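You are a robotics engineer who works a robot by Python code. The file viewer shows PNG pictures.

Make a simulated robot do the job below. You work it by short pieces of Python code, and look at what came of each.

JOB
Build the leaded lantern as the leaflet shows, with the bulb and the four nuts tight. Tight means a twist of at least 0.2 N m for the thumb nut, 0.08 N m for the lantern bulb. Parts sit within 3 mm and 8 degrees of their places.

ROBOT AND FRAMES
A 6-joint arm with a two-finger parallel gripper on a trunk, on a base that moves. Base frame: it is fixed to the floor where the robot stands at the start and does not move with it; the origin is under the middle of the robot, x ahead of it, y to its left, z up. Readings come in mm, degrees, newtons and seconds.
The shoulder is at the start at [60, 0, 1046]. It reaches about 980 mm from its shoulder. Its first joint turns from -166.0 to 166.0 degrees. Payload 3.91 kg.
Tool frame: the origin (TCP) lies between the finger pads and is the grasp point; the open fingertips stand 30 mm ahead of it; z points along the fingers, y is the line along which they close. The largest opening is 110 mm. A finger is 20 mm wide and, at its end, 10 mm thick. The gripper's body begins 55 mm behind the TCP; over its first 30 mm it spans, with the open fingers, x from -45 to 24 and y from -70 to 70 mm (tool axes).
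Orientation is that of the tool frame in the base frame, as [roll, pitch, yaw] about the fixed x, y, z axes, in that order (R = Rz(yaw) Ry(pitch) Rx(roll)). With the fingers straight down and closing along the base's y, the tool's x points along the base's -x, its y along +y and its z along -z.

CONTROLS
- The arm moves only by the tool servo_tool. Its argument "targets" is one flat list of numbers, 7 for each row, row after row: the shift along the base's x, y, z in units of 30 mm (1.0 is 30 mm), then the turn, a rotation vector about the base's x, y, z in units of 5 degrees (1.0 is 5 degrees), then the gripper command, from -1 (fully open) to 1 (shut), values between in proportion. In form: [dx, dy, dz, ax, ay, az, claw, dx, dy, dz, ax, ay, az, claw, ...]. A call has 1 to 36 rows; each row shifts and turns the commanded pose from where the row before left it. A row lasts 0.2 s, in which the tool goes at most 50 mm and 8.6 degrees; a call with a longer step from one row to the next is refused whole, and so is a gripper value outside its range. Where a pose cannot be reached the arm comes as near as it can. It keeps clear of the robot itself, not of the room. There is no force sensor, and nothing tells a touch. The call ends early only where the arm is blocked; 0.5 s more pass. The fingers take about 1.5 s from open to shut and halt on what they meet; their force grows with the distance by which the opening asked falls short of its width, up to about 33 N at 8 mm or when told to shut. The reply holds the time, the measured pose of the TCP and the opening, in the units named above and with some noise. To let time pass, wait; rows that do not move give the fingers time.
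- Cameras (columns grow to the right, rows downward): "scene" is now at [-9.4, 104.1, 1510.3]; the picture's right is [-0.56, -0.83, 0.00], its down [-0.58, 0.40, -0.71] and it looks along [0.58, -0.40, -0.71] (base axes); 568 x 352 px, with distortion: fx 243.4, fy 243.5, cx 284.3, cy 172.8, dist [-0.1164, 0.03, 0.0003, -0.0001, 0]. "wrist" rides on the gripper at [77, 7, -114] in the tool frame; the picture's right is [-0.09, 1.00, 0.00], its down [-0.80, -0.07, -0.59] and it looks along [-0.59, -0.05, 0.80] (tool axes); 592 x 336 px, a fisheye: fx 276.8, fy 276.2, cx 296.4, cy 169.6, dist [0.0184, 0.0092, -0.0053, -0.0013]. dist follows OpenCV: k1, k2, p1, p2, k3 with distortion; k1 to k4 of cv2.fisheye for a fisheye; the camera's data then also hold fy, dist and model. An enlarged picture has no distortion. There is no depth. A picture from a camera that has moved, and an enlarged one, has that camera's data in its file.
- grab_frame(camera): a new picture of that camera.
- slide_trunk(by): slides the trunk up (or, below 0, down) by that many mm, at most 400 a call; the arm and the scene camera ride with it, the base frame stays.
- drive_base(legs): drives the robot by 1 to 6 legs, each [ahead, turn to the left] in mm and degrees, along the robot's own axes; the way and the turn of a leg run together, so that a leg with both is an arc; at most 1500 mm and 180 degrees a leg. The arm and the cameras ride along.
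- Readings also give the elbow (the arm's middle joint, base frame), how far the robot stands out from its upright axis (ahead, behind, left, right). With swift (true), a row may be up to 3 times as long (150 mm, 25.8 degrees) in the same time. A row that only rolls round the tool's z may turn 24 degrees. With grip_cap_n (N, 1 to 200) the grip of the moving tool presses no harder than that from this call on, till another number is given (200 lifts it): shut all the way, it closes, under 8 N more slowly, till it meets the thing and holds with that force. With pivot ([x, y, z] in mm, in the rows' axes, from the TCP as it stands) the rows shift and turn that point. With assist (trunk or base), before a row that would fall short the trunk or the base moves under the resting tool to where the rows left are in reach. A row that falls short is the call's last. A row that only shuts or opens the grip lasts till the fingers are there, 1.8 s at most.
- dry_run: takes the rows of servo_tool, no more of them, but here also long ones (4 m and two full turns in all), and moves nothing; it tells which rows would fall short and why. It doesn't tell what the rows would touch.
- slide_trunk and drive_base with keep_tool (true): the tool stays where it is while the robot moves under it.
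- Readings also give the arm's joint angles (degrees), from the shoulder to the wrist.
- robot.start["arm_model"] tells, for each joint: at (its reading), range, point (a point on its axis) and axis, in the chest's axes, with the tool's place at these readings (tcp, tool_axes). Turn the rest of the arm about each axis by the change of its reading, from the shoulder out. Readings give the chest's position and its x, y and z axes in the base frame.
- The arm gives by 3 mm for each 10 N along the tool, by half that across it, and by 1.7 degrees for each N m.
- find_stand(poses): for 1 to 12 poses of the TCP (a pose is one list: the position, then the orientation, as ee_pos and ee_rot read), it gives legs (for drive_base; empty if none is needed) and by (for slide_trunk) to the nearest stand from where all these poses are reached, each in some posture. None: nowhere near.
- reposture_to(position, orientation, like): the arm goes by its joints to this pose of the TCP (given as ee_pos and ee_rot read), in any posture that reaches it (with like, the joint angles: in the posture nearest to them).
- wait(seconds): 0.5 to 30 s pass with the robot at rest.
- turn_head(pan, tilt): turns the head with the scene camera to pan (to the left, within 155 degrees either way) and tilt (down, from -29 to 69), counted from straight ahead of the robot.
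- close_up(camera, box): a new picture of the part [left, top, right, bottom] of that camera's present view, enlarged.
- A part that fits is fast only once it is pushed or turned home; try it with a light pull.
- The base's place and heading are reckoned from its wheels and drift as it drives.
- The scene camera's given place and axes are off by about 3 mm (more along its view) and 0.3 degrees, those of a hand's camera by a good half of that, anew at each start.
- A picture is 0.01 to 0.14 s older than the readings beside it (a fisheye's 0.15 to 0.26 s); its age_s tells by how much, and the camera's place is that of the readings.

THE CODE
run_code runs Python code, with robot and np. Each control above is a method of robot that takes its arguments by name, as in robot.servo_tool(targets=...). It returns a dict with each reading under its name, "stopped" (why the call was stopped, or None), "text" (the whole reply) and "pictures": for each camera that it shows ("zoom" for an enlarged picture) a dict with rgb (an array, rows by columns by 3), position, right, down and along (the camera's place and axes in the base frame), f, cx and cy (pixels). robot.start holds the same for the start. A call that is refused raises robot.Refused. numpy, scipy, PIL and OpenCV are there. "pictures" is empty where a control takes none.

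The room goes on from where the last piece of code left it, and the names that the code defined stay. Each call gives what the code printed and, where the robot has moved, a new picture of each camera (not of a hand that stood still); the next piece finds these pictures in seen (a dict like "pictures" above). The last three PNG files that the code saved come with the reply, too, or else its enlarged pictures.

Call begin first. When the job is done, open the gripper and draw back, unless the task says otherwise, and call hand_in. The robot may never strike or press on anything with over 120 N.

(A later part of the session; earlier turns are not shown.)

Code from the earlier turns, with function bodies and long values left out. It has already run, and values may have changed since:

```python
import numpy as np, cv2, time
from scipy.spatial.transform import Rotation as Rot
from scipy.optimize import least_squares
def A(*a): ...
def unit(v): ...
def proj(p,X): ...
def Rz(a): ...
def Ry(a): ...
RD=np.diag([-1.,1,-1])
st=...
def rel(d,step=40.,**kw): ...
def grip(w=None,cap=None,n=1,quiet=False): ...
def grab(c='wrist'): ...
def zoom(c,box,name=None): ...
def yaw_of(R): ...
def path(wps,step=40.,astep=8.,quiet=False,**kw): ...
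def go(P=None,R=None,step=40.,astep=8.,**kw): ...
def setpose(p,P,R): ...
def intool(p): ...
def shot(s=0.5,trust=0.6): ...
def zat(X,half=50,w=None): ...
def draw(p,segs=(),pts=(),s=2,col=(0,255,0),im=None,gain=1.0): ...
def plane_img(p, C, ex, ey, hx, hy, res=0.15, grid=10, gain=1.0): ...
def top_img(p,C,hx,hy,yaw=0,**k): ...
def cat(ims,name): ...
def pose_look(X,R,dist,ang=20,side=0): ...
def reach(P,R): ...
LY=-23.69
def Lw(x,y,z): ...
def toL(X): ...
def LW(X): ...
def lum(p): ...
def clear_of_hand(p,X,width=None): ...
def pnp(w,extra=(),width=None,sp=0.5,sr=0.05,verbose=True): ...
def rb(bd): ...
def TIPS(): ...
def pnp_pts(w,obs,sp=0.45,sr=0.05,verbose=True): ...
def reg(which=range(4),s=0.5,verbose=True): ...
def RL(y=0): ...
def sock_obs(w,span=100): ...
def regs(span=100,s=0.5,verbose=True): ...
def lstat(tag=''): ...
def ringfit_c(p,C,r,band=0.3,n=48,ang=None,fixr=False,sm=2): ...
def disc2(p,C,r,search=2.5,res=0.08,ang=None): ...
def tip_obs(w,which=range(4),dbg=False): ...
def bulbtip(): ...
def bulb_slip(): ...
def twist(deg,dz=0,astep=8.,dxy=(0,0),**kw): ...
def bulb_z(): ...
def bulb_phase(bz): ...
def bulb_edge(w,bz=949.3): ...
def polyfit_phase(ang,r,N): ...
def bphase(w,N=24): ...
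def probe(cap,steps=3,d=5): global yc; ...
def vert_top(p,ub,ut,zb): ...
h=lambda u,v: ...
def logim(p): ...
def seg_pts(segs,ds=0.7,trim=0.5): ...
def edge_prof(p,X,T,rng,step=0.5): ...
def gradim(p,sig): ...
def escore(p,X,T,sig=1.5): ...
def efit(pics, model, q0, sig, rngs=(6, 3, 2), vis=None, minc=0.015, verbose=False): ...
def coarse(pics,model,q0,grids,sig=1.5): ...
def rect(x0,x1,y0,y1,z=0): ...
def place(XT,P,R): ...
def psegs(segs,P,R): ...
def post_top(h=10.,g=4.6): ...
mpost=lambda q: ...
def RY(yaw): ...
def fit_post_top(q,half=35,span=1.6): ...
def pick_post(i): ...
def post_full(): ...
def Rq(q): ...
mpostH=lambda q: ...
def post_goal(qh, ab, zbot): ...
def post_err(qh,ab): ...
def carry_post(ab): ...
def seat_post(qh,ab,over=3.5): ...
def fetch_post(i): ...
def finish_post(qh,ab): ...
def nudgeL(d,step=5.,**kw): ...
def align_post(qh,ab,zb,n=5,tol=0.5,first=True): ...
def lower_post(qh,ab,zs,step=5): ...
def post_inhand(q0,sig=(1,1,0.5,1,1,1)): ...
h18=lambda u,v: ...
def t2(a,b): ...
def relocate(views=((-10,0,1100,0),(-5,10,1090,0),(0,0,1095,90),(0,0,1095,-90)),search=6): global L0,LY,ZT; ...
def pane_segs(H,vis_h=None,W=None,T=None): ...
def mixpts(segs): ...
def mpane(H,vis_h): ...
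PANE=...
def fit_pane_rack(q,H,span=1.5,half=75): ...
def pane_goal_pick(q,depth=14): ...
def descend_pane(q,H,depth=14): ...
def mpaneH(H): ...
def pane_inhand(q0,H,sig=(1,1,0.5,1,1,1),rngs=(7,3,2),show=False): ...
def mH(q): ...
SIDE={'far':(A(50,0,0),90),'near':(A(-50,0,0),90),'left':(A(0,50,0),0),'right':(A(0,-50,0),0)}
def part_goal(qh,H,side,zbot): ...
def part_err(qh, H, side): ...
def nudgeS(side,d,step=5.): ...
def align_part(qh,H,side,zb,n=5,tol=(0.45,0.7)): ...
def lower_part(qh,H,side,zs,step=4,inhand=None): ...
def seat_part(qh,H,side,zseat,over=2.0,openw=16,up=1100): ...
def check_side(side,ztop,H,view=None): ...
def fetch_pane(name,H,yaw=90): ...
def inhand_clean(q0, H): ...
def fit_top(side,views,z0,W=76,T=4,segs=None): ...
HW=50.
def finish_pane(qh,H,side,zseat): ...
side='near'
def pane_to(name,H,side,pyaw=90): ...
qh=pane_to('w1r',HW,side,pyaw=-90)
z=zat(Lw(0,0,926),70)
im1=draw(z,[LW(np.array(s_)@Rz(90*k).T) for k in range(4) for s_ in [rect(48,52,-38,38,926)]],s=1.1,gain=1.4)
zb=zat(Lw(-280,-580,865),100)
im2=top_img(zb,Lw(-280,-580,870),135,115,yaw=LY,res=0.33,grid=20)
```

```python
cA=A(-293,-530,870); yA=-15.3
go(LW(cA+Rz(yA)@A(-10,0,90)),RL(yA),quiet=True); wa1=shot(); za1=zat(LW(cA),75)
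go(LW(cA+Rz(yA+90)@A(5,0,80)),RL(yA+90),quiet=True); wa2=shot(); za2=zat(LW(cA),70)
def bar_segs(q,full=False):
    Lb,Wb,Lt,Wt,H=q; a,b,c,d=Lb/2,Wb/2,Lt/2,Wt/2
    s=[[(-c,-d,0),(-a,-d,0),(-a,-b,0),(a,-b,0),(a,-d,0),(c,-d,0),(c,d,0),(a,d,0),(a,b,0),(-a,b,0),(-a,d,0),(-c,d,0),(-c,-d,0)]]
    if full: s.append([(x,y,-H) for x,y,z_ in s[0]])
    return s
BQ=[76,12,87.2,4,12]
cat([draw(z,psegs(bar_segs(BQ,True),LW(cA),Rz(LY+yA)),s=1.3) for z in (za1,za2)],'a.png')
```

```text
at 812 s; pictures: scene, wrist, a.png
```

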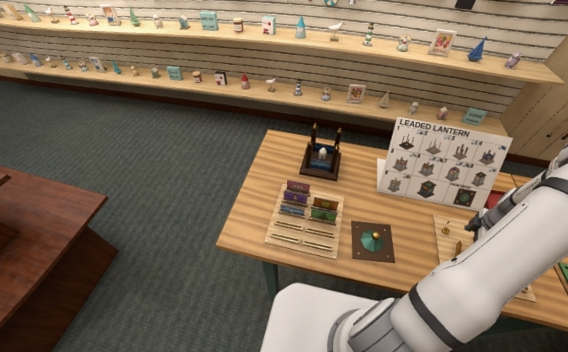

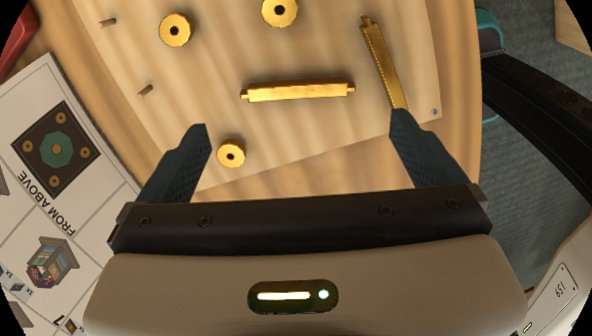

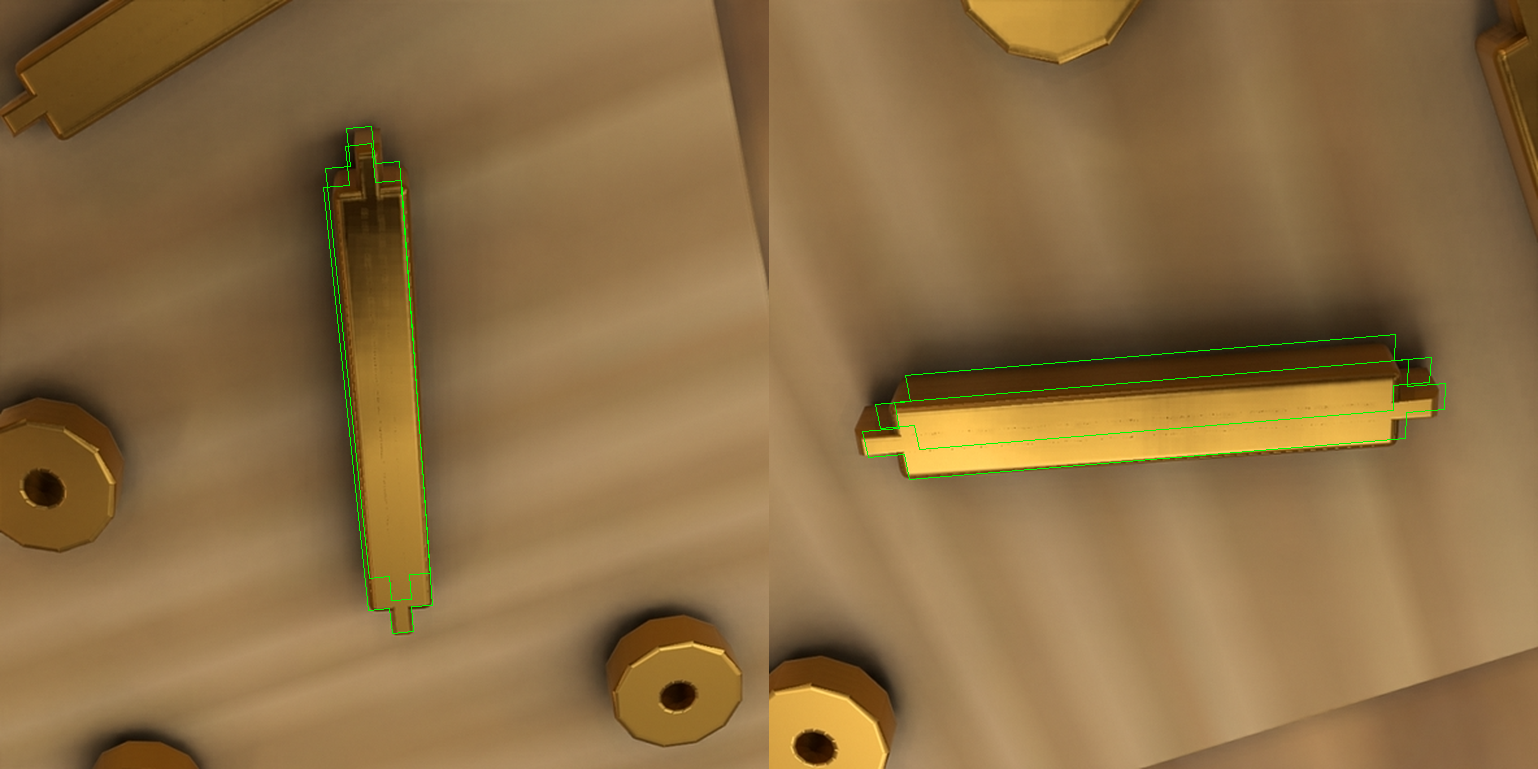

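```python
def bar_pts(dims):
    X=[];T=[]; sg=np.array(bar_segs(dims)[0],float)
    for k,(a,b) in enumerate(zip(sg[:-1],sg[1:])):
        n=24 if k in(2,8) else 7; t=np.linspace(0.22,0.78,n) if n==7 else np.linspace(0.03,0.97,n)
        X.append(a+t[:,None]*(b-a)); T.append(np.tile(unit(b-a),(n,1)))
    return np.vstack(X),np.vstack(T)
mb=lambda q:place(bar_pts([q[4],q[5],q[6],q[7],12]),q[:3],Rz(q[3]))
q0=np.r_[LW(cA),LY+yA,76,11.5,87,3.5]; g=np.arange(-2,2.1,0.5)
q,sc=coarse([za1,za2],mb,q0,{0:g,1:g,2:np.arange(-2,3,1.)},1.5); print(q,sc)
q,info=efit([za1,za2],mb,q,[2,2,2,2,2,1,2,1],rngs=(5,3,2),verbose=True); qb=q
cat([draw(z,psegs(bar_segs([*q[4:8],q[2]-858.2],True),q[:3],Rz(q[3])),s=2).crop(b) for z,b in ((za1,(440,150,740,1020)),(za2,(100,450,1100,800)))],'a.png')
```

```text
[ 399.58 -406.74  869.    -39.     76.     11.5    87.      3.5 ] 0.8036773816124182
 fit [ 399.39 -406.65  869.27  -39.46   75.99   10.85   86.79    2.63] (183, 236, 0.31)
at 812 s; pictures: a.png
```

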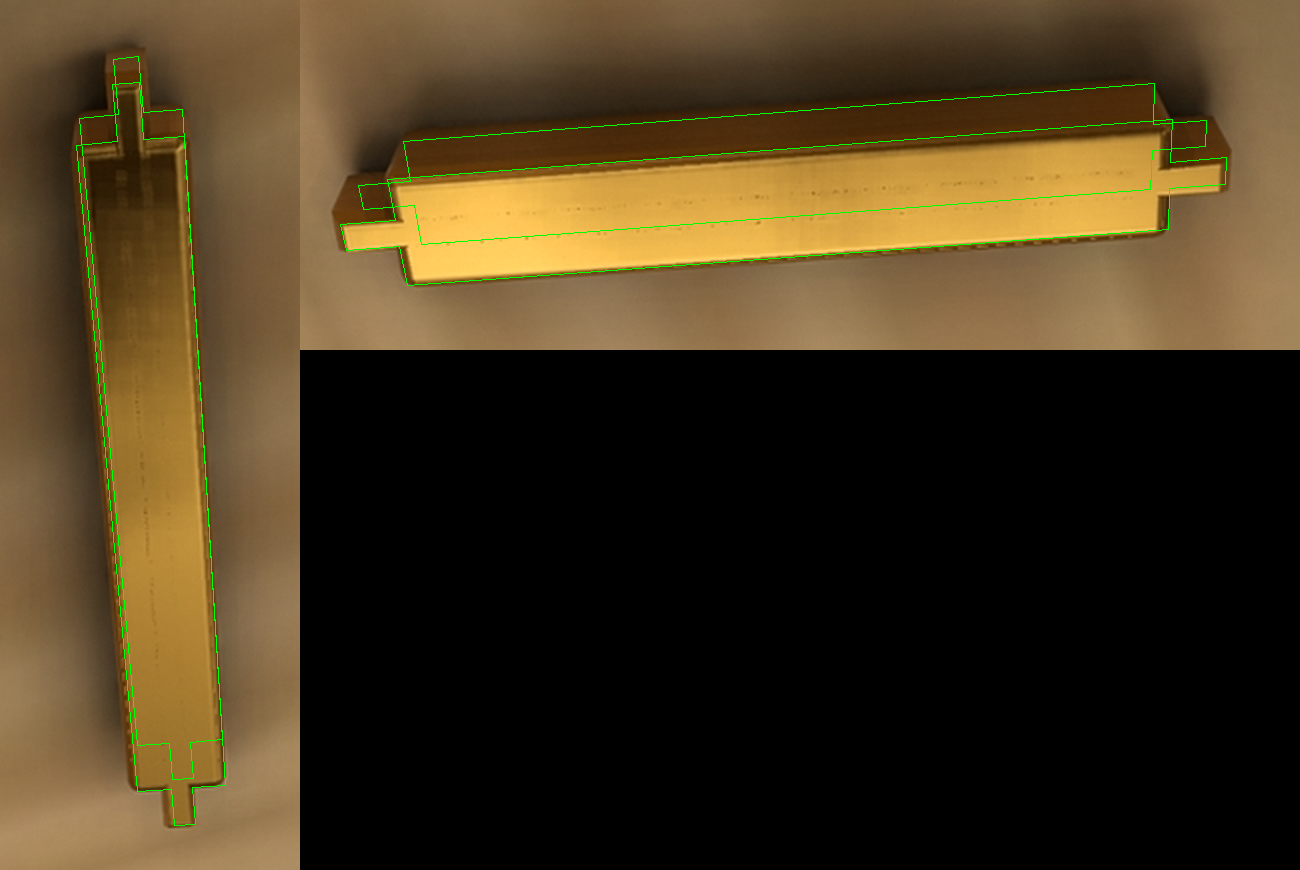

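```python
BDIM=[76,11.0,86.9,2.9,12]; BP=bar_pts(BDIM); ZB=869.6; HB=11.6
mbar=lambda q:place(BP,q[:3],Rz(q[3])); mbarH=lambda q:place(BP,q[:3],Rq(q[3:6])@RD)
def fit_bar(q,span=1.5,dyaw=0,half=75):
    z=zat(q[:3]+Rz(q[3])@A(-12,0,0),half); g=np.arange(-span,span+.01,0.5); G={0:g,1:g}
    if dyaw: G[3]=np.arange(-dyaw,dyaw+.01,0.75)
    q,sc=coarse([z],mbar,q,G,1.5); q,info=efit([z],mbar,q,[3,3,0.01,1.5],rngs=(5,3,2),vis=lambda p,X:clear_of_hand(p,X)); return q,info,z
def bar_goal(q,zt=890.5): return A(q[0],q[1],zt)+Rz(q[3])@A(-8,0,0),RY(q[3])
def bar_inhand(q0,sig=(1,1,0.3,0.5,0.5,1),show=False):
    z=intool(zoom('wrist',[215,20,375,180])); vis=lambda p,X:clear_of_hand(p,X,width=16)
    q,info=efit([z],mbarH,q0,sig,rngs=(6,3,2),vis=vis)
    if show or np.abs(q-q0).max()>0.6 or info[2]>0.5: print(' inhand',q,info)
    return q,z
def fetch_bar(c,yaw,span=3,dyaw=3):
    grip(30,quiet=True); go(A(st.P[0],st.P[1],max(st.P[2],1000)),quiet=True)
    q=np.r_[LW(A(c[0],c[1],ZB)),LY+yaw]; P,R=bar_goal(q,965); path([(P+A(0,0,70),R),(P,R)],quiet=True); w=shot(trust=1)
    q,info,z=fit_bar(q,span,dyaw); print('bar',toL(q[:3]),round(q[3]-LY,2),info); assert info[2]<0.7
    P,R=bar_goal(q,912); go(P,R,step=20,quiet=True); w=shot(trust=1); q,info,z=fit_bar(q)
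    P,R=bar_goal(q,892); go(P,st.R,step=8,quiet=True)
    for it in range(3):
        w=shot(trust=1); q,info,z=fit_bar(q); e=(q[:3]-w['TP'])@w['TR']; print(' in tool',e,info,'dyaw',round((q[3]-yaw_of(w['TR'])+180)%360-180,2))
        if abs(e[1])<0.9 and abs(e[0]+8)<1.5 and abs(w['TP'][2]-890.7)<0.9 or it==2: break
        P,R=bar_goal(q); go(st.P+0.9*(P-st.P),st.R,step=8,quiet=True)
    assert abs(e[1])<2
    grip(None,cap=20,n=2,quiet=True); print('width',st.r['gripper_width']); assert 9<st.r['gripper_width']<13
    w=shot(); rel([0,0,20],step=8,quiet=True); rel([0,0,90],step=30,quiet=True); w=shot()
    return bar_inhand(np.r_[e[0],0,e[2],0,0,0],show=True)
qh,z1=fetch_bar(toL(qb[:3]),qb[3]-LY,1.5,0)
draw(z1,psegs(bar_segs(BDIM),qh[:3],Rq(qh[3:])@RD),s=1.3,gain=1.2).crop((200,0,560,770)).save('a.png')
```

```text
bar [-291.39 -530.12  869.6 ] -15.38 (94, 118, 0.28)
 in tool [-9.29  0.35 22.92] (58, 118, 0.48) dyaw 0.26
 in tool [-9.24 -0.17 20.83] (57, 118, 0.47) dyaw 0.26
width 11.2
 inhand [-9.25  0.21 20.83  0.1   0.    0.3 ] (57, 118, 0.43)
at 829 s; pictures: scene, wrist, a.png
```

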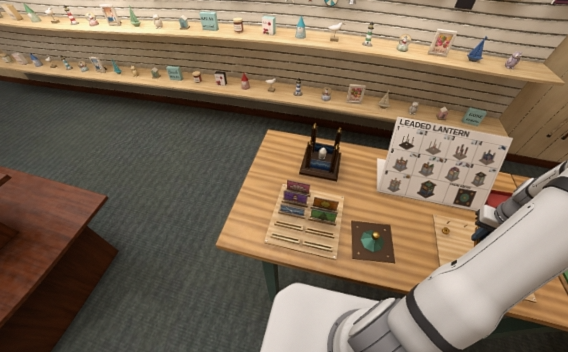

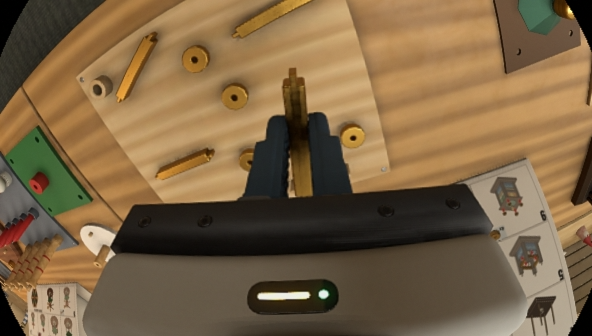

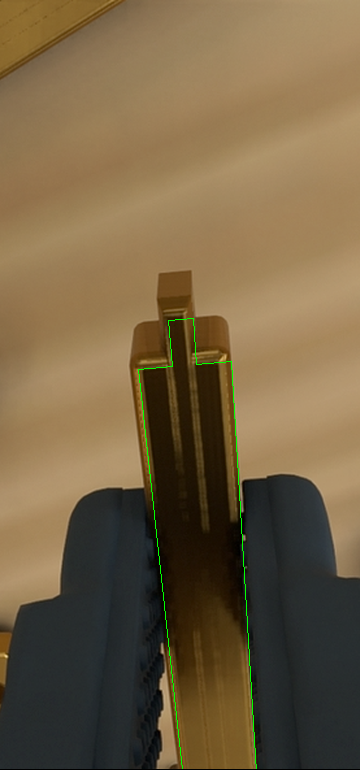

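```python
def bar_to(qh,side):
    qh=qh.copy(); qh[0]+=0.4; qh[1]*=0.3; qh[3]=0; qh[5]*=0.3; yaw=SIDE[side][1]
    go(A(st.P[0],st.P[1],1130),quiet=True); path([(Lw(-200,-200,1150),RL(yaw)),(Lw(-40,0,1120),RL(yaw))],quiet=True)
    w=shot(); q2,z1=bar_inhand(qh)
    e,r=align_part(qh,HB,side,1012,tol=(0.6,0.9)); w=st.w; c,yaw=SIDE[side]; pc=c+Rz(yaw)@A(-50,0,0)
    z=zat(LW(c+Rz(yaw)@A(-40,0,1012)),40)
    draw(z,psegs(bar_segs(BDIM),w['TP']+w['TR']@qh[:3],w['TR']@Rq(qh[3:])@RD)+psegs(post_top(),LW(pc+A(0,0,1008)),Rz(LY)),s=0.9,gain=1.3).crop((130,0,400,530)).save('a.png')
    return qh
side='far'; qh=bar_to(qh,side)
```

```text
inhand [-8.78 -0.64 20.91 -0.04  0.03  0.16] (45, 118, 0.4)
 hover [   0.23   -3.2  1044.73] [-0.23  0.21 -0.02]
 err [  -0.84    2.67 1011.18] [-0.15  0.17 -0.01]
 err [  -0.19   -0.12 1011.38] [-0.22  0.21 -0.03]
at 841 s; pictures: scene, wrist, a.png
```

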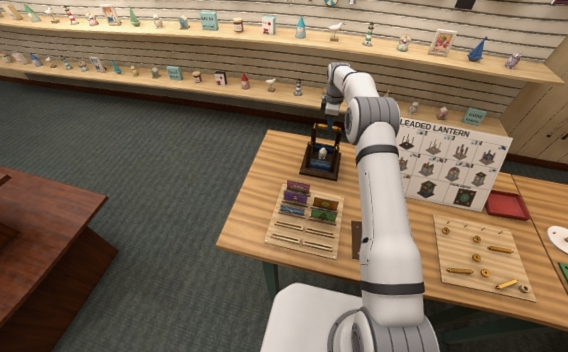

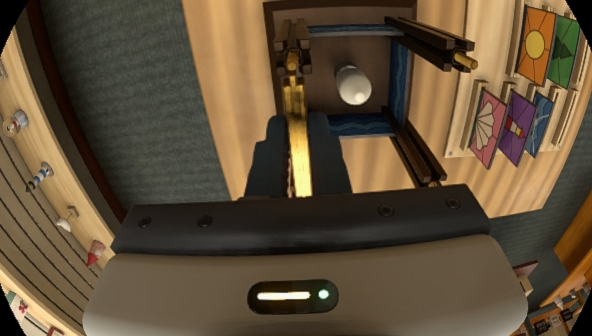

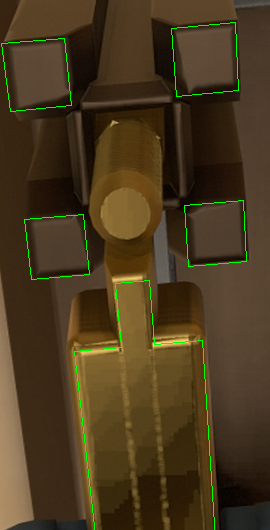

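```python
lib15=r'''
def pnp_cost(w,obs,sp=0.45,sr=0.05):
    P0,R0=w['TP'],w['TR']
    mk=lambda q,p=w:setpose(p,P0+q[:3],Rot.from_rotvec(q[3:],degrees=True).as_matrix()@R0)
    def res(q): return np.concatenate([q[:3]/sp,q[3:]/sr]+[(proj(mk(q,z),X)-uv)/0.5 for z,X,uv in obs])
    s=least_squares(res,np.zeros(6)); return mk(s.x),2*s.cost,s.x
def reg(which=range(4),s=0.5,verbose=True):
    import itertools
    w=shot(s); obs=tip_obs(w,which); st.nobs=0
    for n in range(len(obs),0,-1):
        c=[pnp_cost(w,list(o)) for o in itertools.combinations(obs,n)]; p,cost,q=min(c,key=lambda t:t[1])
        if cost<(11 if n==1 else 20):
            st.w=p; st.P=p['TP'].copy(); st.nobs=n
            if verbose or n<len(obs): print(' pnp',n,'of',len(obs),q,round(cost,1))
            return p
    if verbose or obs: print(' no tips used',len(obs))
    return w
'''
exec(lib15); open('/workdir/lib15.py','w').write(lib15)
def finish_bar(qh,side):
    ih=lambda q:bar_inhand(q,sig=(1,0.3,0.5,0.3,1,0.3))[0]
    assert lower_part(qh,HB,side,[1005,999],step=3,inhand=ih)
    assert lower_part(qh,HB,side,[985,955,932],step=6,inhand=lambda q:q)
    return seat_part(qh,HB,side,926,over=2.5,openw=24)
finish_bar(qh,side)
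grip(100,quiet=True); go(Lw(0,0,1080),RL(0),quiet=True); w=reg(); z=zat(Lw(50,0,938),55)
draw(z,psegs(bar_segs(BDIM),Lw(50,0,937.6),Rz(LY+90)),s=1.1,gain=1.3).crop((0,150,651,500)).save('a.png')
```

```text
goal 1005 err [   0.71   -0.13 1004.68] [-0.2   0.14  0.13]
goal 999 err [  1.    -0.03 999.69] [-0.21  0.03  0.18]
goal 985 err [  1.14   0.3  984.87] [-0.18  0.05 -0.05]
goal 955 err [  1.11  -0.02 956.04] [-0.28  0.04  0.01]
goal 932 err [  1.2    0.33 931.39] [-0.29 -0.06 -0.03]
seated [  1.49  -0.61 926.01] [-0.23 -0.1  -0.02]
 pnp 4 of 4 [-0.71 -0.28  0.1  -0.    0.01 -0.06] 5.0
at 859 s; pictures: scene, wrist, a.png
```

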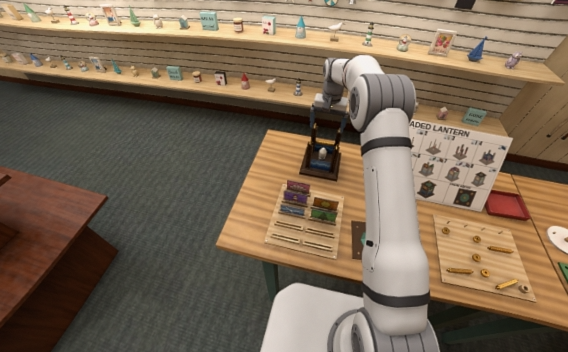

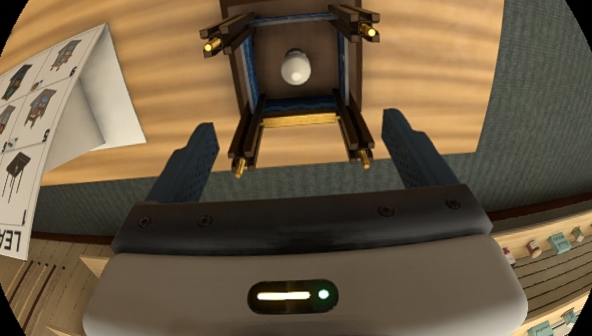

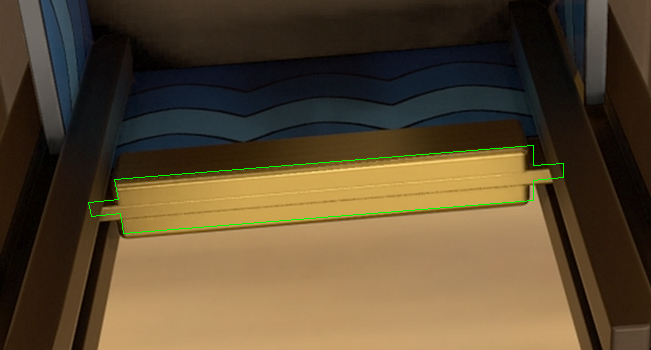

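```python
path([(Lw(-200,-150,1160),RL(0)),(Lw(-330,-620,1150),RL(0)),(Lw(-335,-620,1080),RL(0))],quiet=True); grip(110,quiet=True); wb=shot(); zb=zat(Lw(-310,-620,865),115)
top_img(zb,Lw(-310,-620,870),150,100,yaw=LY,res=0.33,grid=20).save('a.png')
```

```text
at 865 s; pictures: scene, wrist, a.png
```

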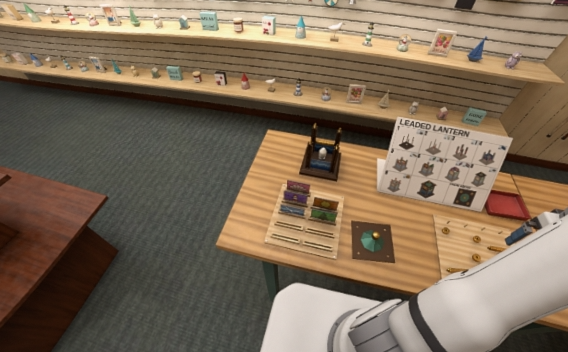

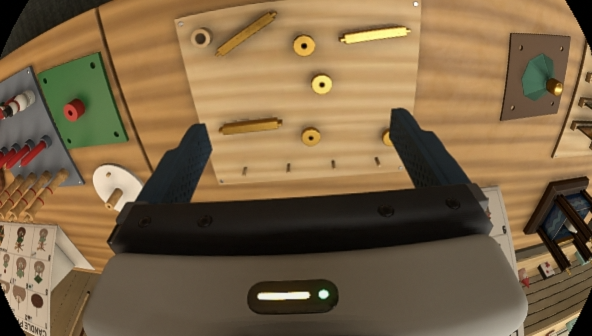

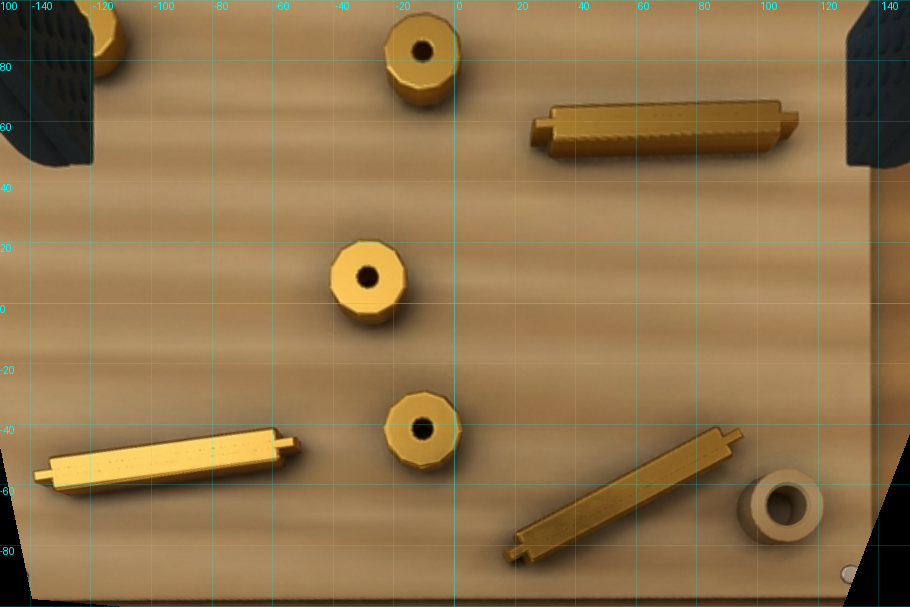

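```python
BARS=[((-250.1,-689.8),-88.4),((-361.3,-524.1),-82.3),((-373.4,-676),-62.3)]
def bar_to(qh,side):
    qh=qh.copy(); qh[0]+=1.3; qh[1]*=0.3; qh[3]=0; qh[5]*=0.3; yaw=SIDE[side][1]
    go(A(st.P[0],st.P[1],1130),quiet=True); path([(Lw(-200,-200,1150),RL(yaw)),(Lw(-40,0,1120),RL(yaw))],quiet=True)
    e,r=align_part(qh,HB,side,1012,tol=(0.6,0.9)); w=st.w; c,yaw=SIDE[side]; pc=c+Rz(yaw)@A(-50,0,0)
    z=zat(LW(c+Rz(yaw)@A(-40,0,1012)),40)
    draw(z,psegs(bar_segs(BDIM),w['TP']+w['TR']@qh[:3],w['TR']@Rq(qh[3:])@RD)+psegs(post_top(),LW(pc+A(0,0,1008)),Rz(LY)),s=0.9,gain=1.3).crop((130,0,400,530)).save('a.png')
    return qh
qh,z1=fetch_bar(*BARS[0],span=2,dyaw=1.5)
side='left'; qh=bar_to(qh,side)
```

```text
bar [-250.34 -690.    869.6 ] -88.38 (91, 118, 0.46)
 in tool [-7.36 -0.22 22.47] (59, 118, 0.46) dyaw 0.53
 in tool [-8.97 -0.09 20.83] (58, 118, 0.41) dyaw -0.33
width 10.9
 inhand [-8.82 -0.43 20.87  0.07 -0.03  0.47] (46, 118, 0.31)
 hover [  -1.05    1.33 1043.62] [ 0.03 -0.16  0.13]
 err [   1.22   -0.57 1011.21] [ 0.06 -0.22  0.14]
 err [  -0.56   -0.06 1011.06] [-0.01 -0.2   0.13]
at 891 s; pictures: scene, wrist, a.png
```

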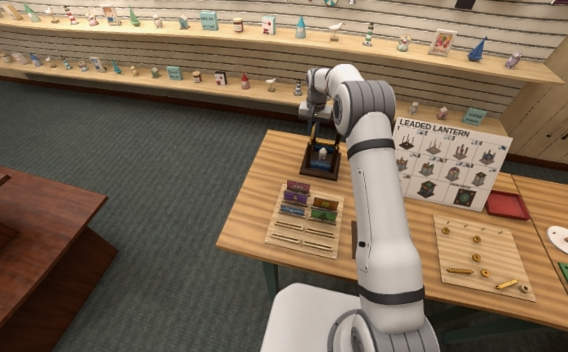

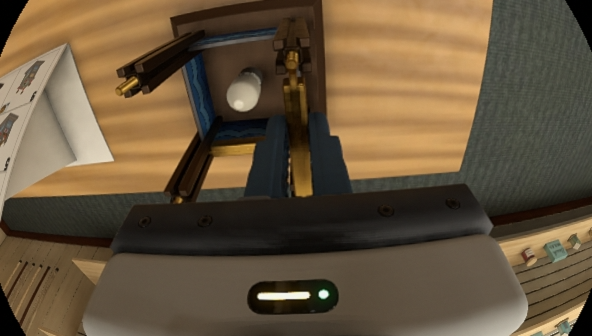

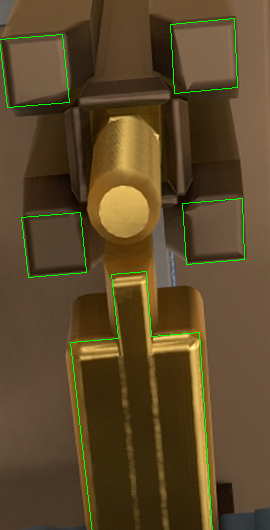

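```python
def finish_bar(qh,side):
    assert lower_part(qh,HB,side,[1005,999],step=3,inhand=lambda q:q)
    q2,_=bar_inhand(qh-A(1.3,0,0,0,0,0),sig=(1,0.3,0.5,0.3,1,0.3)); assert abs(q2[0]+1.3-qh[0])<1.2
    assert lower_part(qh,HB,side,[985,955,932],step=6,inhand=lambda q:q)
    return seat_part(qh,HB,side,926,over=2.5,openw=24)
def to_board(): path([(Lw(-200,-150,1150),RL(0)),(Lw(-320,-560,1100),RL(-40))],quiet=True)
finish_bar(qh,side)
to_board(); qh,z1=fetch_bar(*BARS[1],span=2,dyaw=1.5)
side='right'; qh=bar_to(qh,side)
```

```text
goal 1005 err [  -0.48    0.85 1005.8 ] [-0.   -0.19  0.12]
goal 999 err [  0.37  -0.26 998.25] [ 0.05 -0.16  0.13]
goal 985 err [  0.09  -0.37 985.43] [ 0.08 -0.21  0.13]
goal 955 err [  0.17  -0.8  955.01] [ 0.16 -0.19  0.11]
goal 932 err [  0.26  -1.01 931.73] [ 0.13 -0.21  0.07]
seated [ -0.15   0.16 925.8 ] [ 0.1  -0.23  0.1 ]
bar [-361.6  -525.27  869.6 ] -81.98 (89, 118, 0.48)
 in tool [-7.64 -0.49 22.67] (65, 118, 0.16) dyaw -0.77
 in tool [-9.49  0.59 21.17] (60, 118, 0.15) dyaw -0.78
width 11.0
 inhand [-9.65  0.05 21.17  0.06 -0.   -0.11] (38, 118, 0.15)
 hover [  -0.88   -1.18 1043.74] [ 0.04 -0.22 -0.32]
 err [   0.56    0.3  1012.37] [ 0.03 -0.22 -0.35]
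at 932 s; pictures: scene, wrist, a.png
```

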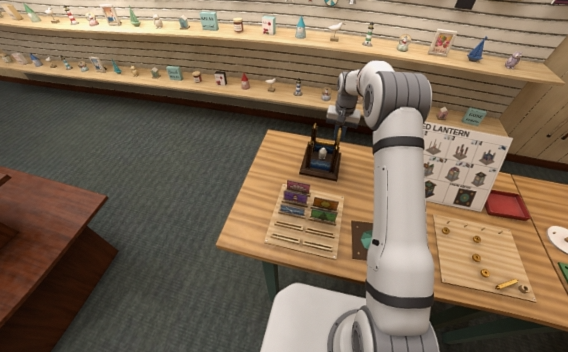

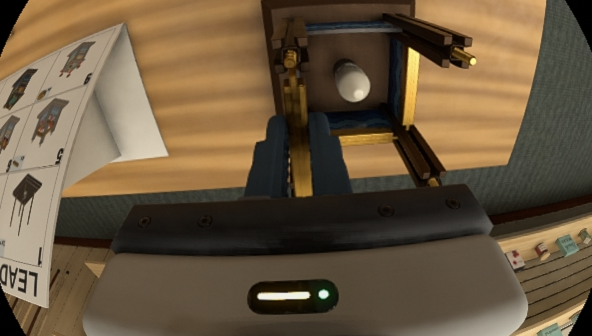

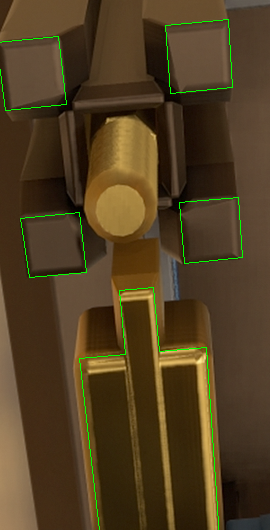

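```python
finish_bar(qh,side)
to_board(); qh,z1=fetch_bar(*BARS[2],span=2,dyaw=1.5)
side='near'; qh=bar_to(qh,side)
```

```text
goal 1005 err [  -0.05    0.12 1005.44] [ 0.07 -0.23 -0.34]
goal 999 err [  0.98   0.32 999.19] [ 0.09 -0.26 -0.33]
goal 985 err [  0.38  -0.2  985.3 ] [ 0.03 -0.35 -0.36]
goal 955 err [  0.29  -0.64 954.44] [ 0.09 -0.35 -0.36]
goal 932 err [ -0.31   0.48 933.03] [ 0.07 -0.4  -0.34]
seated [  0.22  -0.01 925.01] [ 0.09 -0.31 -0.35]
bar [-372.35 -676.65  869.6 ] -61.95 (106, 118, 0.37)
 in tool [-8.2  -0.13 23.24] (57, 118, 0.17) dyaw 0.22
 in tool [-7.43 -0.35 21.27] (54, 118, 0.26) dyaw 0.66
width 11.2
 inhand [-7.52  0.03 21.29  0.06 -0.02 -0.21] (45, 118, 0.2)
 hover [  -0.71   -1.54 1044.64] [0.   0.29 0.08]
 err [   1.2     0.22 1011.04] [-0.04  0.27  0.06]
 err [   0.1    -0.22 1011.83] [0.01 0.35 0.06]
at 972 s; pictures: scene, wrist, a.png
```

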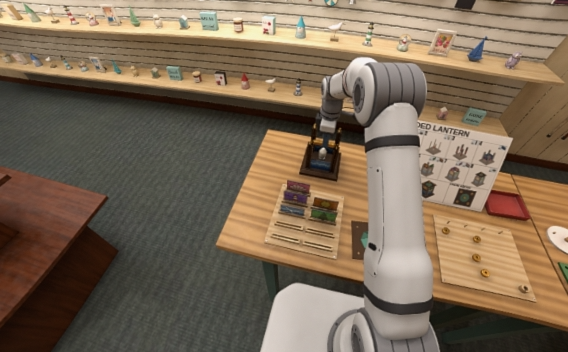

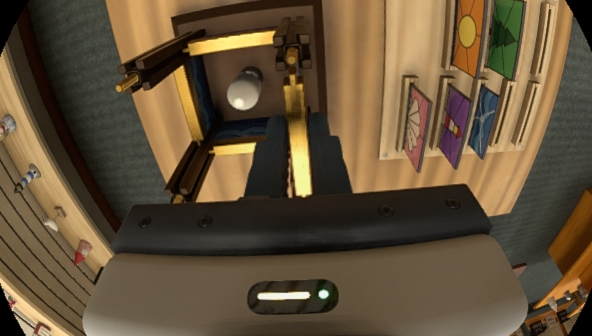

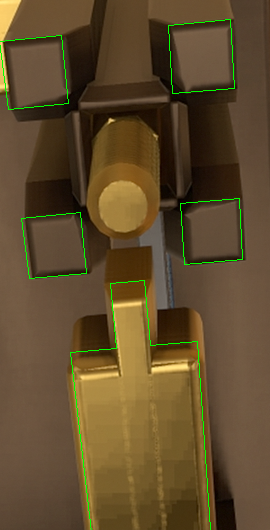

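```python
qh[0]-=0.8
e,r=part_err(qh,HB,side); nudgeS(side,[-e[0],-e[1],0]); w=reg(verbose=False); print(part_err(qh,HB,side))
assert lower_part(qh,HB,side,[1005,999],step=3,inhand=lambda q:q)
assert lower_part(qh,HB,side,[985,955,932],step=6,inhand=lambda q:q)
seat_part(qh,HB,side,926,over=2.5,openw=24)
grip(110,quiet=True); go(Lw(-20,0,1120),RL(0),quiet=True); w=reg(verbose=False); z=zat(Lw(0,0,938),70)
im1=draw(z,[LW(np.array(s_)@Rz(90*k).T) for k in range(4) for s_ in [rect(44.5,55.5,-38,38,937.6)]],s=1.2,gain=1.3)
s_=grab('scene'); u,v=proj(s_,Lw(0,0,940)); z=zoom('scene',[u-36,v-32,u+36,v+32]); cat([im1,draw(z,s=1.2,gain=1.4)],'a.png')
```

```text
(array([  -0.23,    0.23, 1011.39]), array([-0.01,  0.32,  0.06]))
goal 1005 err [  -0.25    0.18 1005.29] [0.05 0.31 0.09]
goal 999 err [ -0.07   0.17 998.87] [0.07 0.33 0.1 ]
goal 985 err [  0.07   0.2  984.12] [0.01 0.29 0.08]
goal 955 err [  0.23  -0.18 955.05] [-0.01  0.28  0.06]
goal 932 err [  0.15   0.21 932.52] [0.02 0.3  0.11]
seated [ -0.45   0.48 924.98] [-0.12  0.08  0.05]
at 992 s; pictures: scene, wrist, a.png
```

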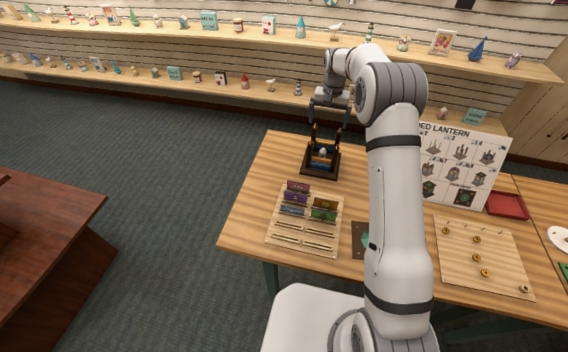

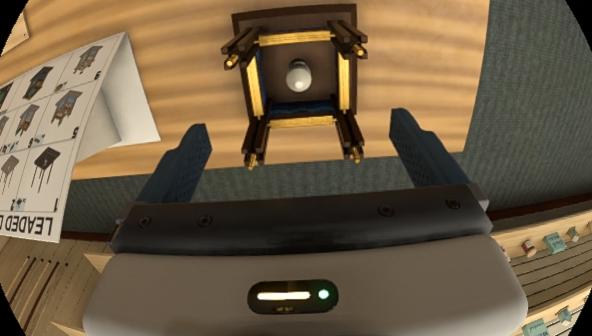

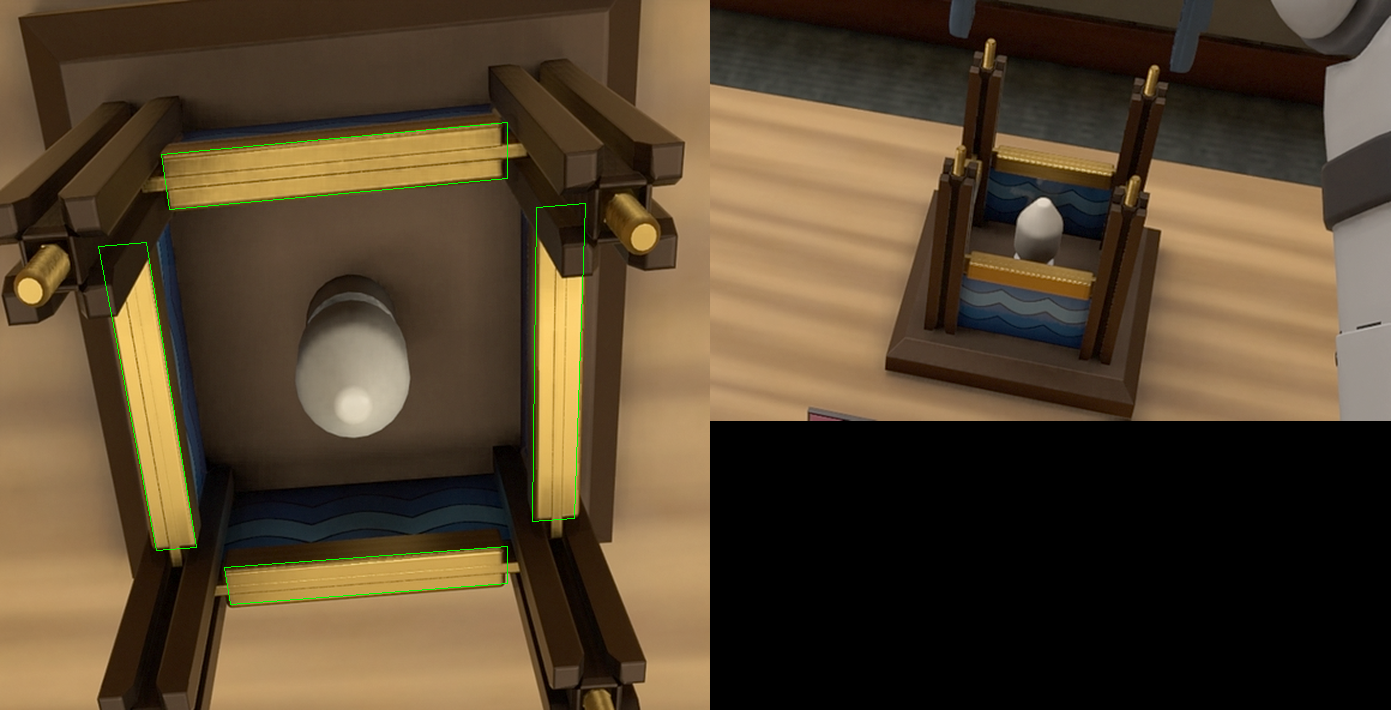

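```python
HP=64.2
side='right'; qh=pane_to('tree',HP,side,pyaw=-90)
```

```text
tree [-278.97  -49.93  922.3 ] -89.75 -0.14 (121, 144, 0.08)
 in tool [-10.26  -1.02  15.59] (118, 144, 0.16) dyaw -0.22
 in tool [-9.07  0.39 15.34] (111, 144, 0.13) dyaw -0.25
width 3.2
 inhand [-9.39 -0.07 15.4  -0.07  0.71  0.04] (105, 158, 0.19)
 hover [   0.53    0.72 1043.5 ] [-0.08 -0.09  0.08]
 err [  -0.68   -0.73 1012.65] [-0.03 -0.03  0.08]
 err [  -0.69   -0.74 1012.71] [-0.03 -0.03  0.08]
 err [  -0.65    0.31 1013.13] [-0.05 -0.04  0.08]
 err [   0.97   -0.32 1012.78] [-0.02 -0.06  0.08]
 err [   0.1     0.44 1013.35] [-0.06 -0.08  0.07]
at 1021 s; pictures: scene, wrist, a.png
```

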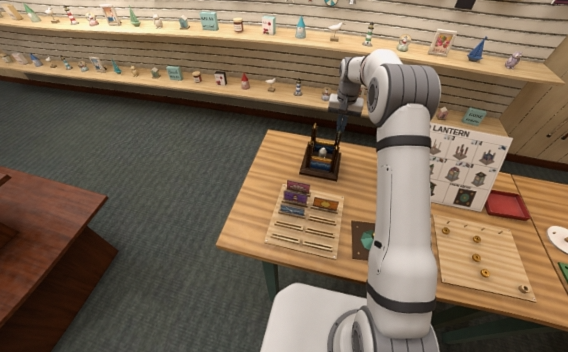

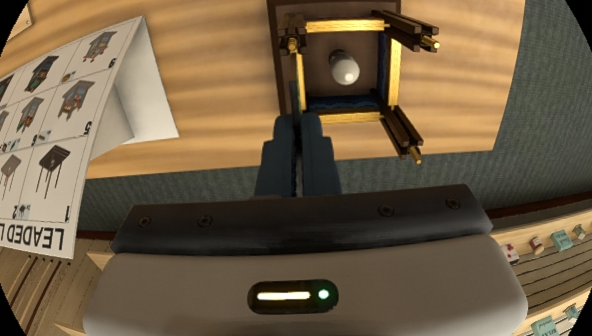

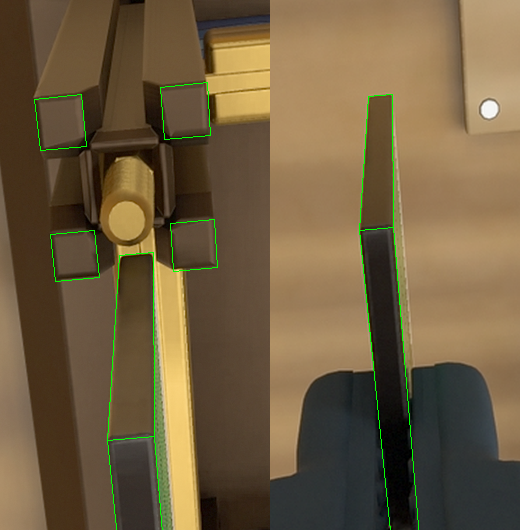

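```python
def feel_seat(qh,H,side,zmin,openw=16):
    e,r=part_err(qh,H,side); zc=e[2]
    while zc>zmin:
        nudgeS(side,[-0.3*e[0],-0.3*e[1],-2.2],3); zc-=2.2; w=reg(verbose=False); e,r=part_err(qh,H,side); print('  cmd',round(zc,1),e,r)
        if e[2]-zc>1.9: break
    rel([0,0,max(0,e[2]-zc-0.5)],quiet=True); grip(openw,quiet=True); w=shot(trust=1)
    rel([0,0,25],step=10,quiet=True); go(A(st.P[0],st.P[1],1110),step=25,quiet=True); w=reg(verbose=False); return e
def finish_pic(qh,side,z0=945):
    assert lower_part(qh,HP,side,[1005,999,985],step=3)
    assert lower_part(qh,HP,side,[965,z0],step=6)
    return feel_seat(qh,HP,side,932)
finish_pic(qh,side)
grip(100,quiet=True); vs=[]
for P,yw in [(Lw(0,-10,1085),90),(Lw(0,-25,1085),-90)]:
    go(P,RL(yw),quiet=True); w=reg(verbose=False); vs.append(zat(Lw(0,-50,1003),65))
q=fit_top('right',vs,1003)
cat([draw(v,psegs([rect(-43.6,43.6,-2,2)],Lw(0,-50+q[0],q[1]),Rz(LY)),s=1,gain=1.3) for v in vs],'a.png')
```

```text
inhand [-9.53 -0.11 15.5   0.    0.03  0.11] (84, 158, 0.24)
goal 1005 err [   0.13   -0.98 1005.07] [-0.13 -0.7   0.01]
goal 999 err [ -0.38   0.53 998.85] [0.07 0.02 0.01]
 inhand [-9.52 -0.14 15.34  0.01 -0.11  0.11] (92, 158, 0.21)
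goal 985 err [  1.67  -0.74 984.14] [-0.07 -0.86  0.01]
 inhand [-9.4  -0.13 15.36 -0.16  0.05  0.07] (83, 158, 0.21)
goal 965 err [  0.4   -0.15 965.24] [ 0.06 -0.7   0.04]
 inhand [-9.68 -0.13 15.19 -0.5   0.14  0.11] (61, 158, 0.28)
goal 945 err [  1.71   0.2  945.45] [ 0.38 -0.58 -0.02]
  cmd 943.0 [  0.82  -0.12 943.11] [0.   0.08 0.08]
  cmd 940.8 [ -0.08   0.54 940.96] [-0.04 -0.08  0.09]
  cmd 938.6 [ -0.05  -0.49 940.15] [-0.07  0.1   0.05]
  cmd 936.4 [ -0.11  -0.5  939.92] [-0.08  0.12  0.06]
right across,top,yaw,pitch [   0.2  1006.11   -0.13    0.56] (83, 116, 0.32) 0.93
at 1048 s; pictures: scene, wrist, a.png
```

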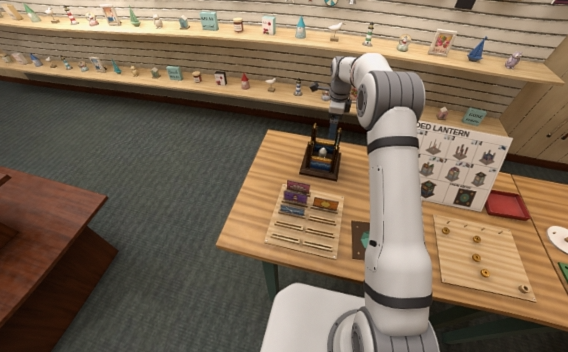

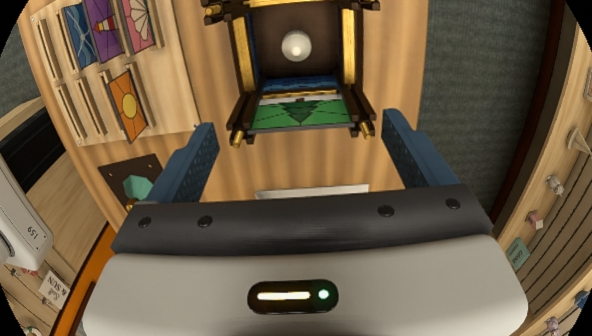

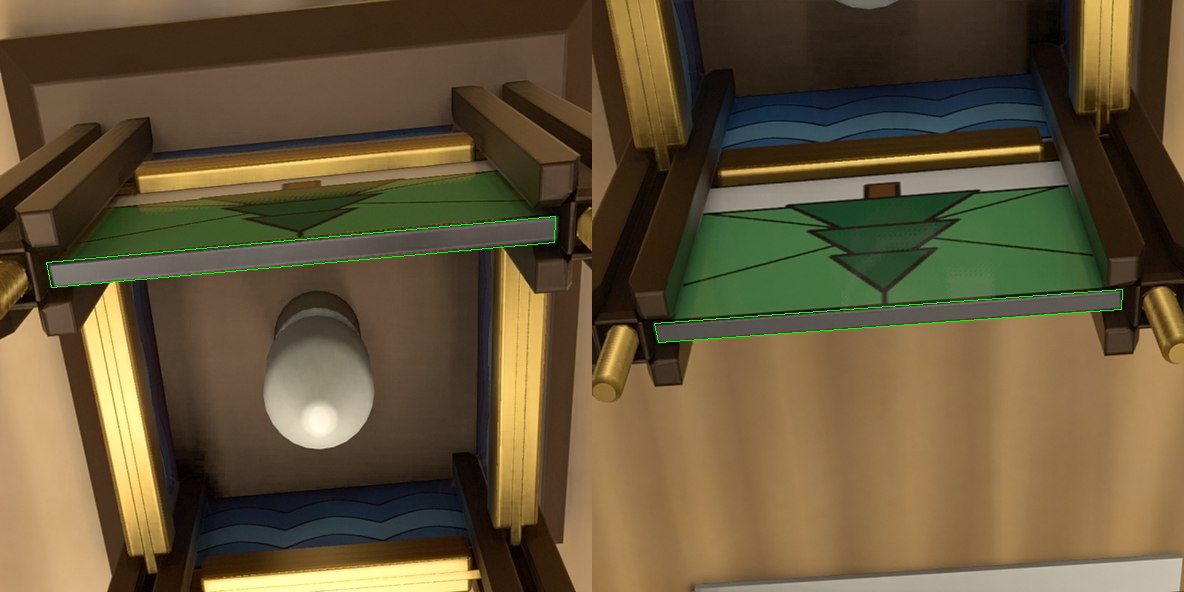

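```python
R=Rz(LY+90)@Ry(-30)@RD; P=pose_look(Lw(0,-50,945),R,270,22); print(P,toL(P),reach(P,R))
go(Lw(0,-60,1130),RL(90),quiet=True); go(P+A(0,0,40),R,quiet=True); go(P,R); w=reg(); z=zat(Lw(0,-50,945),80)
plane_img(z,Lw(0,-52,940),Rz(LY)@A(-1,0,0),A(0,0,1),65,75,res=0.2,grid=10,gain=1.4).save('a.png')
```

```text
[ 828.87 -167.71 1049.16] [   5.36 -137.96 1049.16] True
 t 1055.2 pos [ 829.3 -169.2 1047.8] err [ 0.43 -1.49 -1.36] rerr [-0.18  0.08  0.1 ] w 99.5 J [5.0, 52.3, 0.0, 70.3, 33.3, 64.3, -111.3]  
 pnp 2 of 2 [ 1.14 -0.42 -0.4  -0.    0.01 -0.03] 8.7
at 1056 s; pictures: scene, wrist, a.png
```

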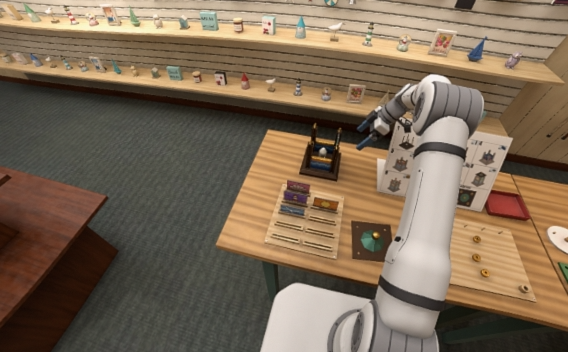

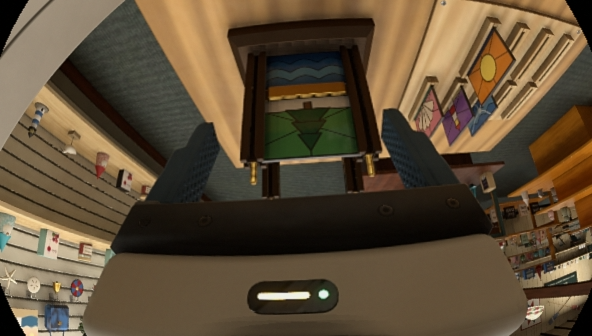

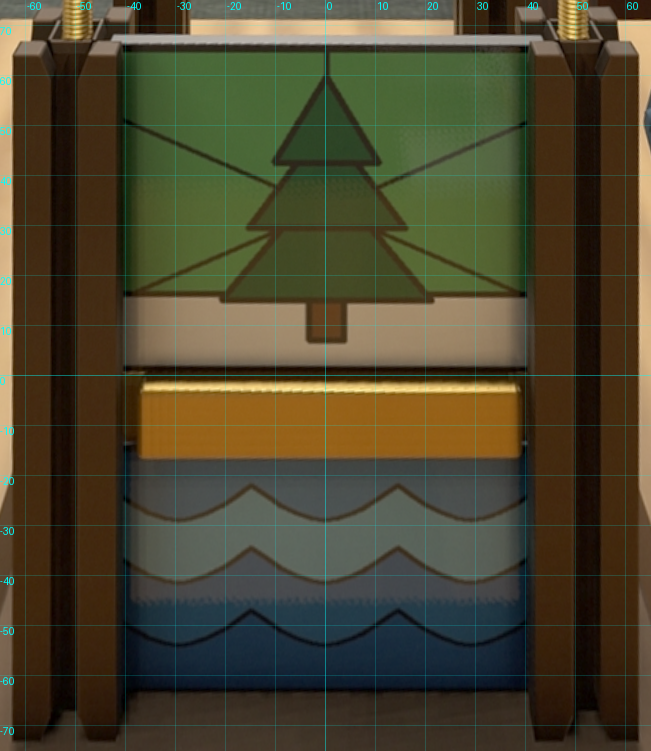

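```python
rel([0,0,90],step=20,quiet=True); go(Lw(-60,-40,1150),RL(90),quiet=True)
HP=66.
for n in ('sun','light','shell'): PANE[n][2]=924
side='near'; qh=pane_to('sun',HP,side,pyaw=90)
```

```text
sun [-229.19  -47.26  924.  ] 90.18 0.49 (114, 144, 0.17)
 in tool [-9.41 -0.43 15.91] (95, 144, 0.13) dyaw 0.33
width 3.3
 inhand [-9.73 -0.02 15.99  0.03  0.2  -0.01] (103, 158, 0.27)
 hover [   0.14    0.73 1045.09] [-0.11  0.22  0.18]
 err [   0.35   -0.73 1011.21] [-0.07  0.21  0.19]
at 1079 s; pictures: scene, wrist, a.png
```

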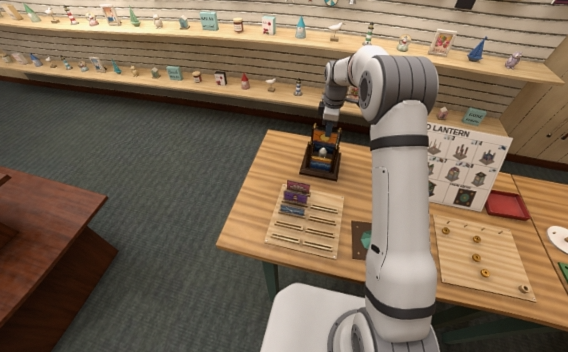

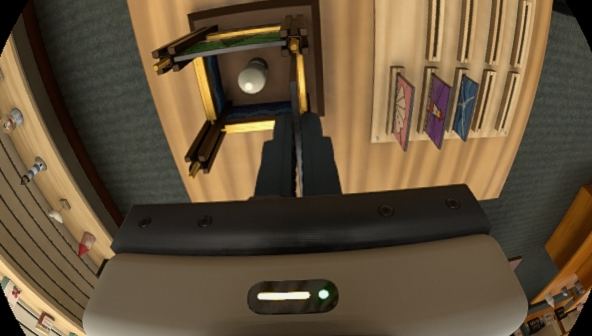

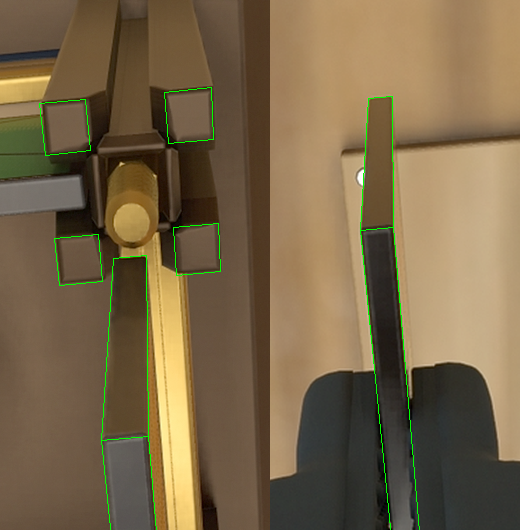

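```python
def finish_pic(qh,side):
    assert lower_part(qh,HP,side,[1005,999,985],step=3)
    assert lower_part(qh,HP,side,[965,944],step=6,inhand=lambda q:q)
    return feel_seat(qh,HP,side,934)
finish_pic(qh,side)
side='left'; qh=pane_to('light',HP,side,pyaw=90)
```

```text
goal 1005 err [   0.17    0.03 1004.75] [-0.22  0.16 -0.11]
goal 999 err [  0.22   0.46 999.3 ] [-0.25 -0.02  0.23]
goal 985 err [  0.53   0.43 984.93] [0.24 0.56 0.22]
goal 965 err [ -0.48   0.37 965.84] [-0.05  0.2   0.19]
goal 944 err [ -0.03  -0.57 943.94] [-0.06  0.18  0.16]
  cmd 941.7 [ -0.28   0.06 941.38] [-0.11  0.22  0.16]
  cmd 939.5 [ -0.23  -0.19 939.95] [-0.08  0.22  0.17]
  cmd 937.3 [  0.62  -0.31 939.22] [-0.15  0.21  0.18]
  cmd 935.1 [  0.63   0.02 939.15] [-0.29  0.13  0.19]
light [-229.43   64.59  924.  ] 90.17 0.67 (126, 144, 0.19)
 in tool [-8.32 -0.53 15.88] (99, 144, 0.18) dyaw 0.05
 in tool [-9.96  0.03 16.49] (93, 144, 0.1) dyaw 0.05
width 3.4
 inhand [-9.24  0.04 16.57 -0.04 -0.37 -0.08] (102, 158, 0.28)
 hover [  -0.81    0.55 1045.03] [ 0.12 -0.18  0.23]
 err [   1.25   -0.31 1012.41] [ 0.12 -0.19  0.24]
 err [   0.6    -0.51 1012.93] [ 0.12 -0.2   0.23]
 err [  -0.38   -0.75 1012.99] [ 0.15 -0.19  0.25]
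at 1119 s; pictures: scene, wrist, a.png
```

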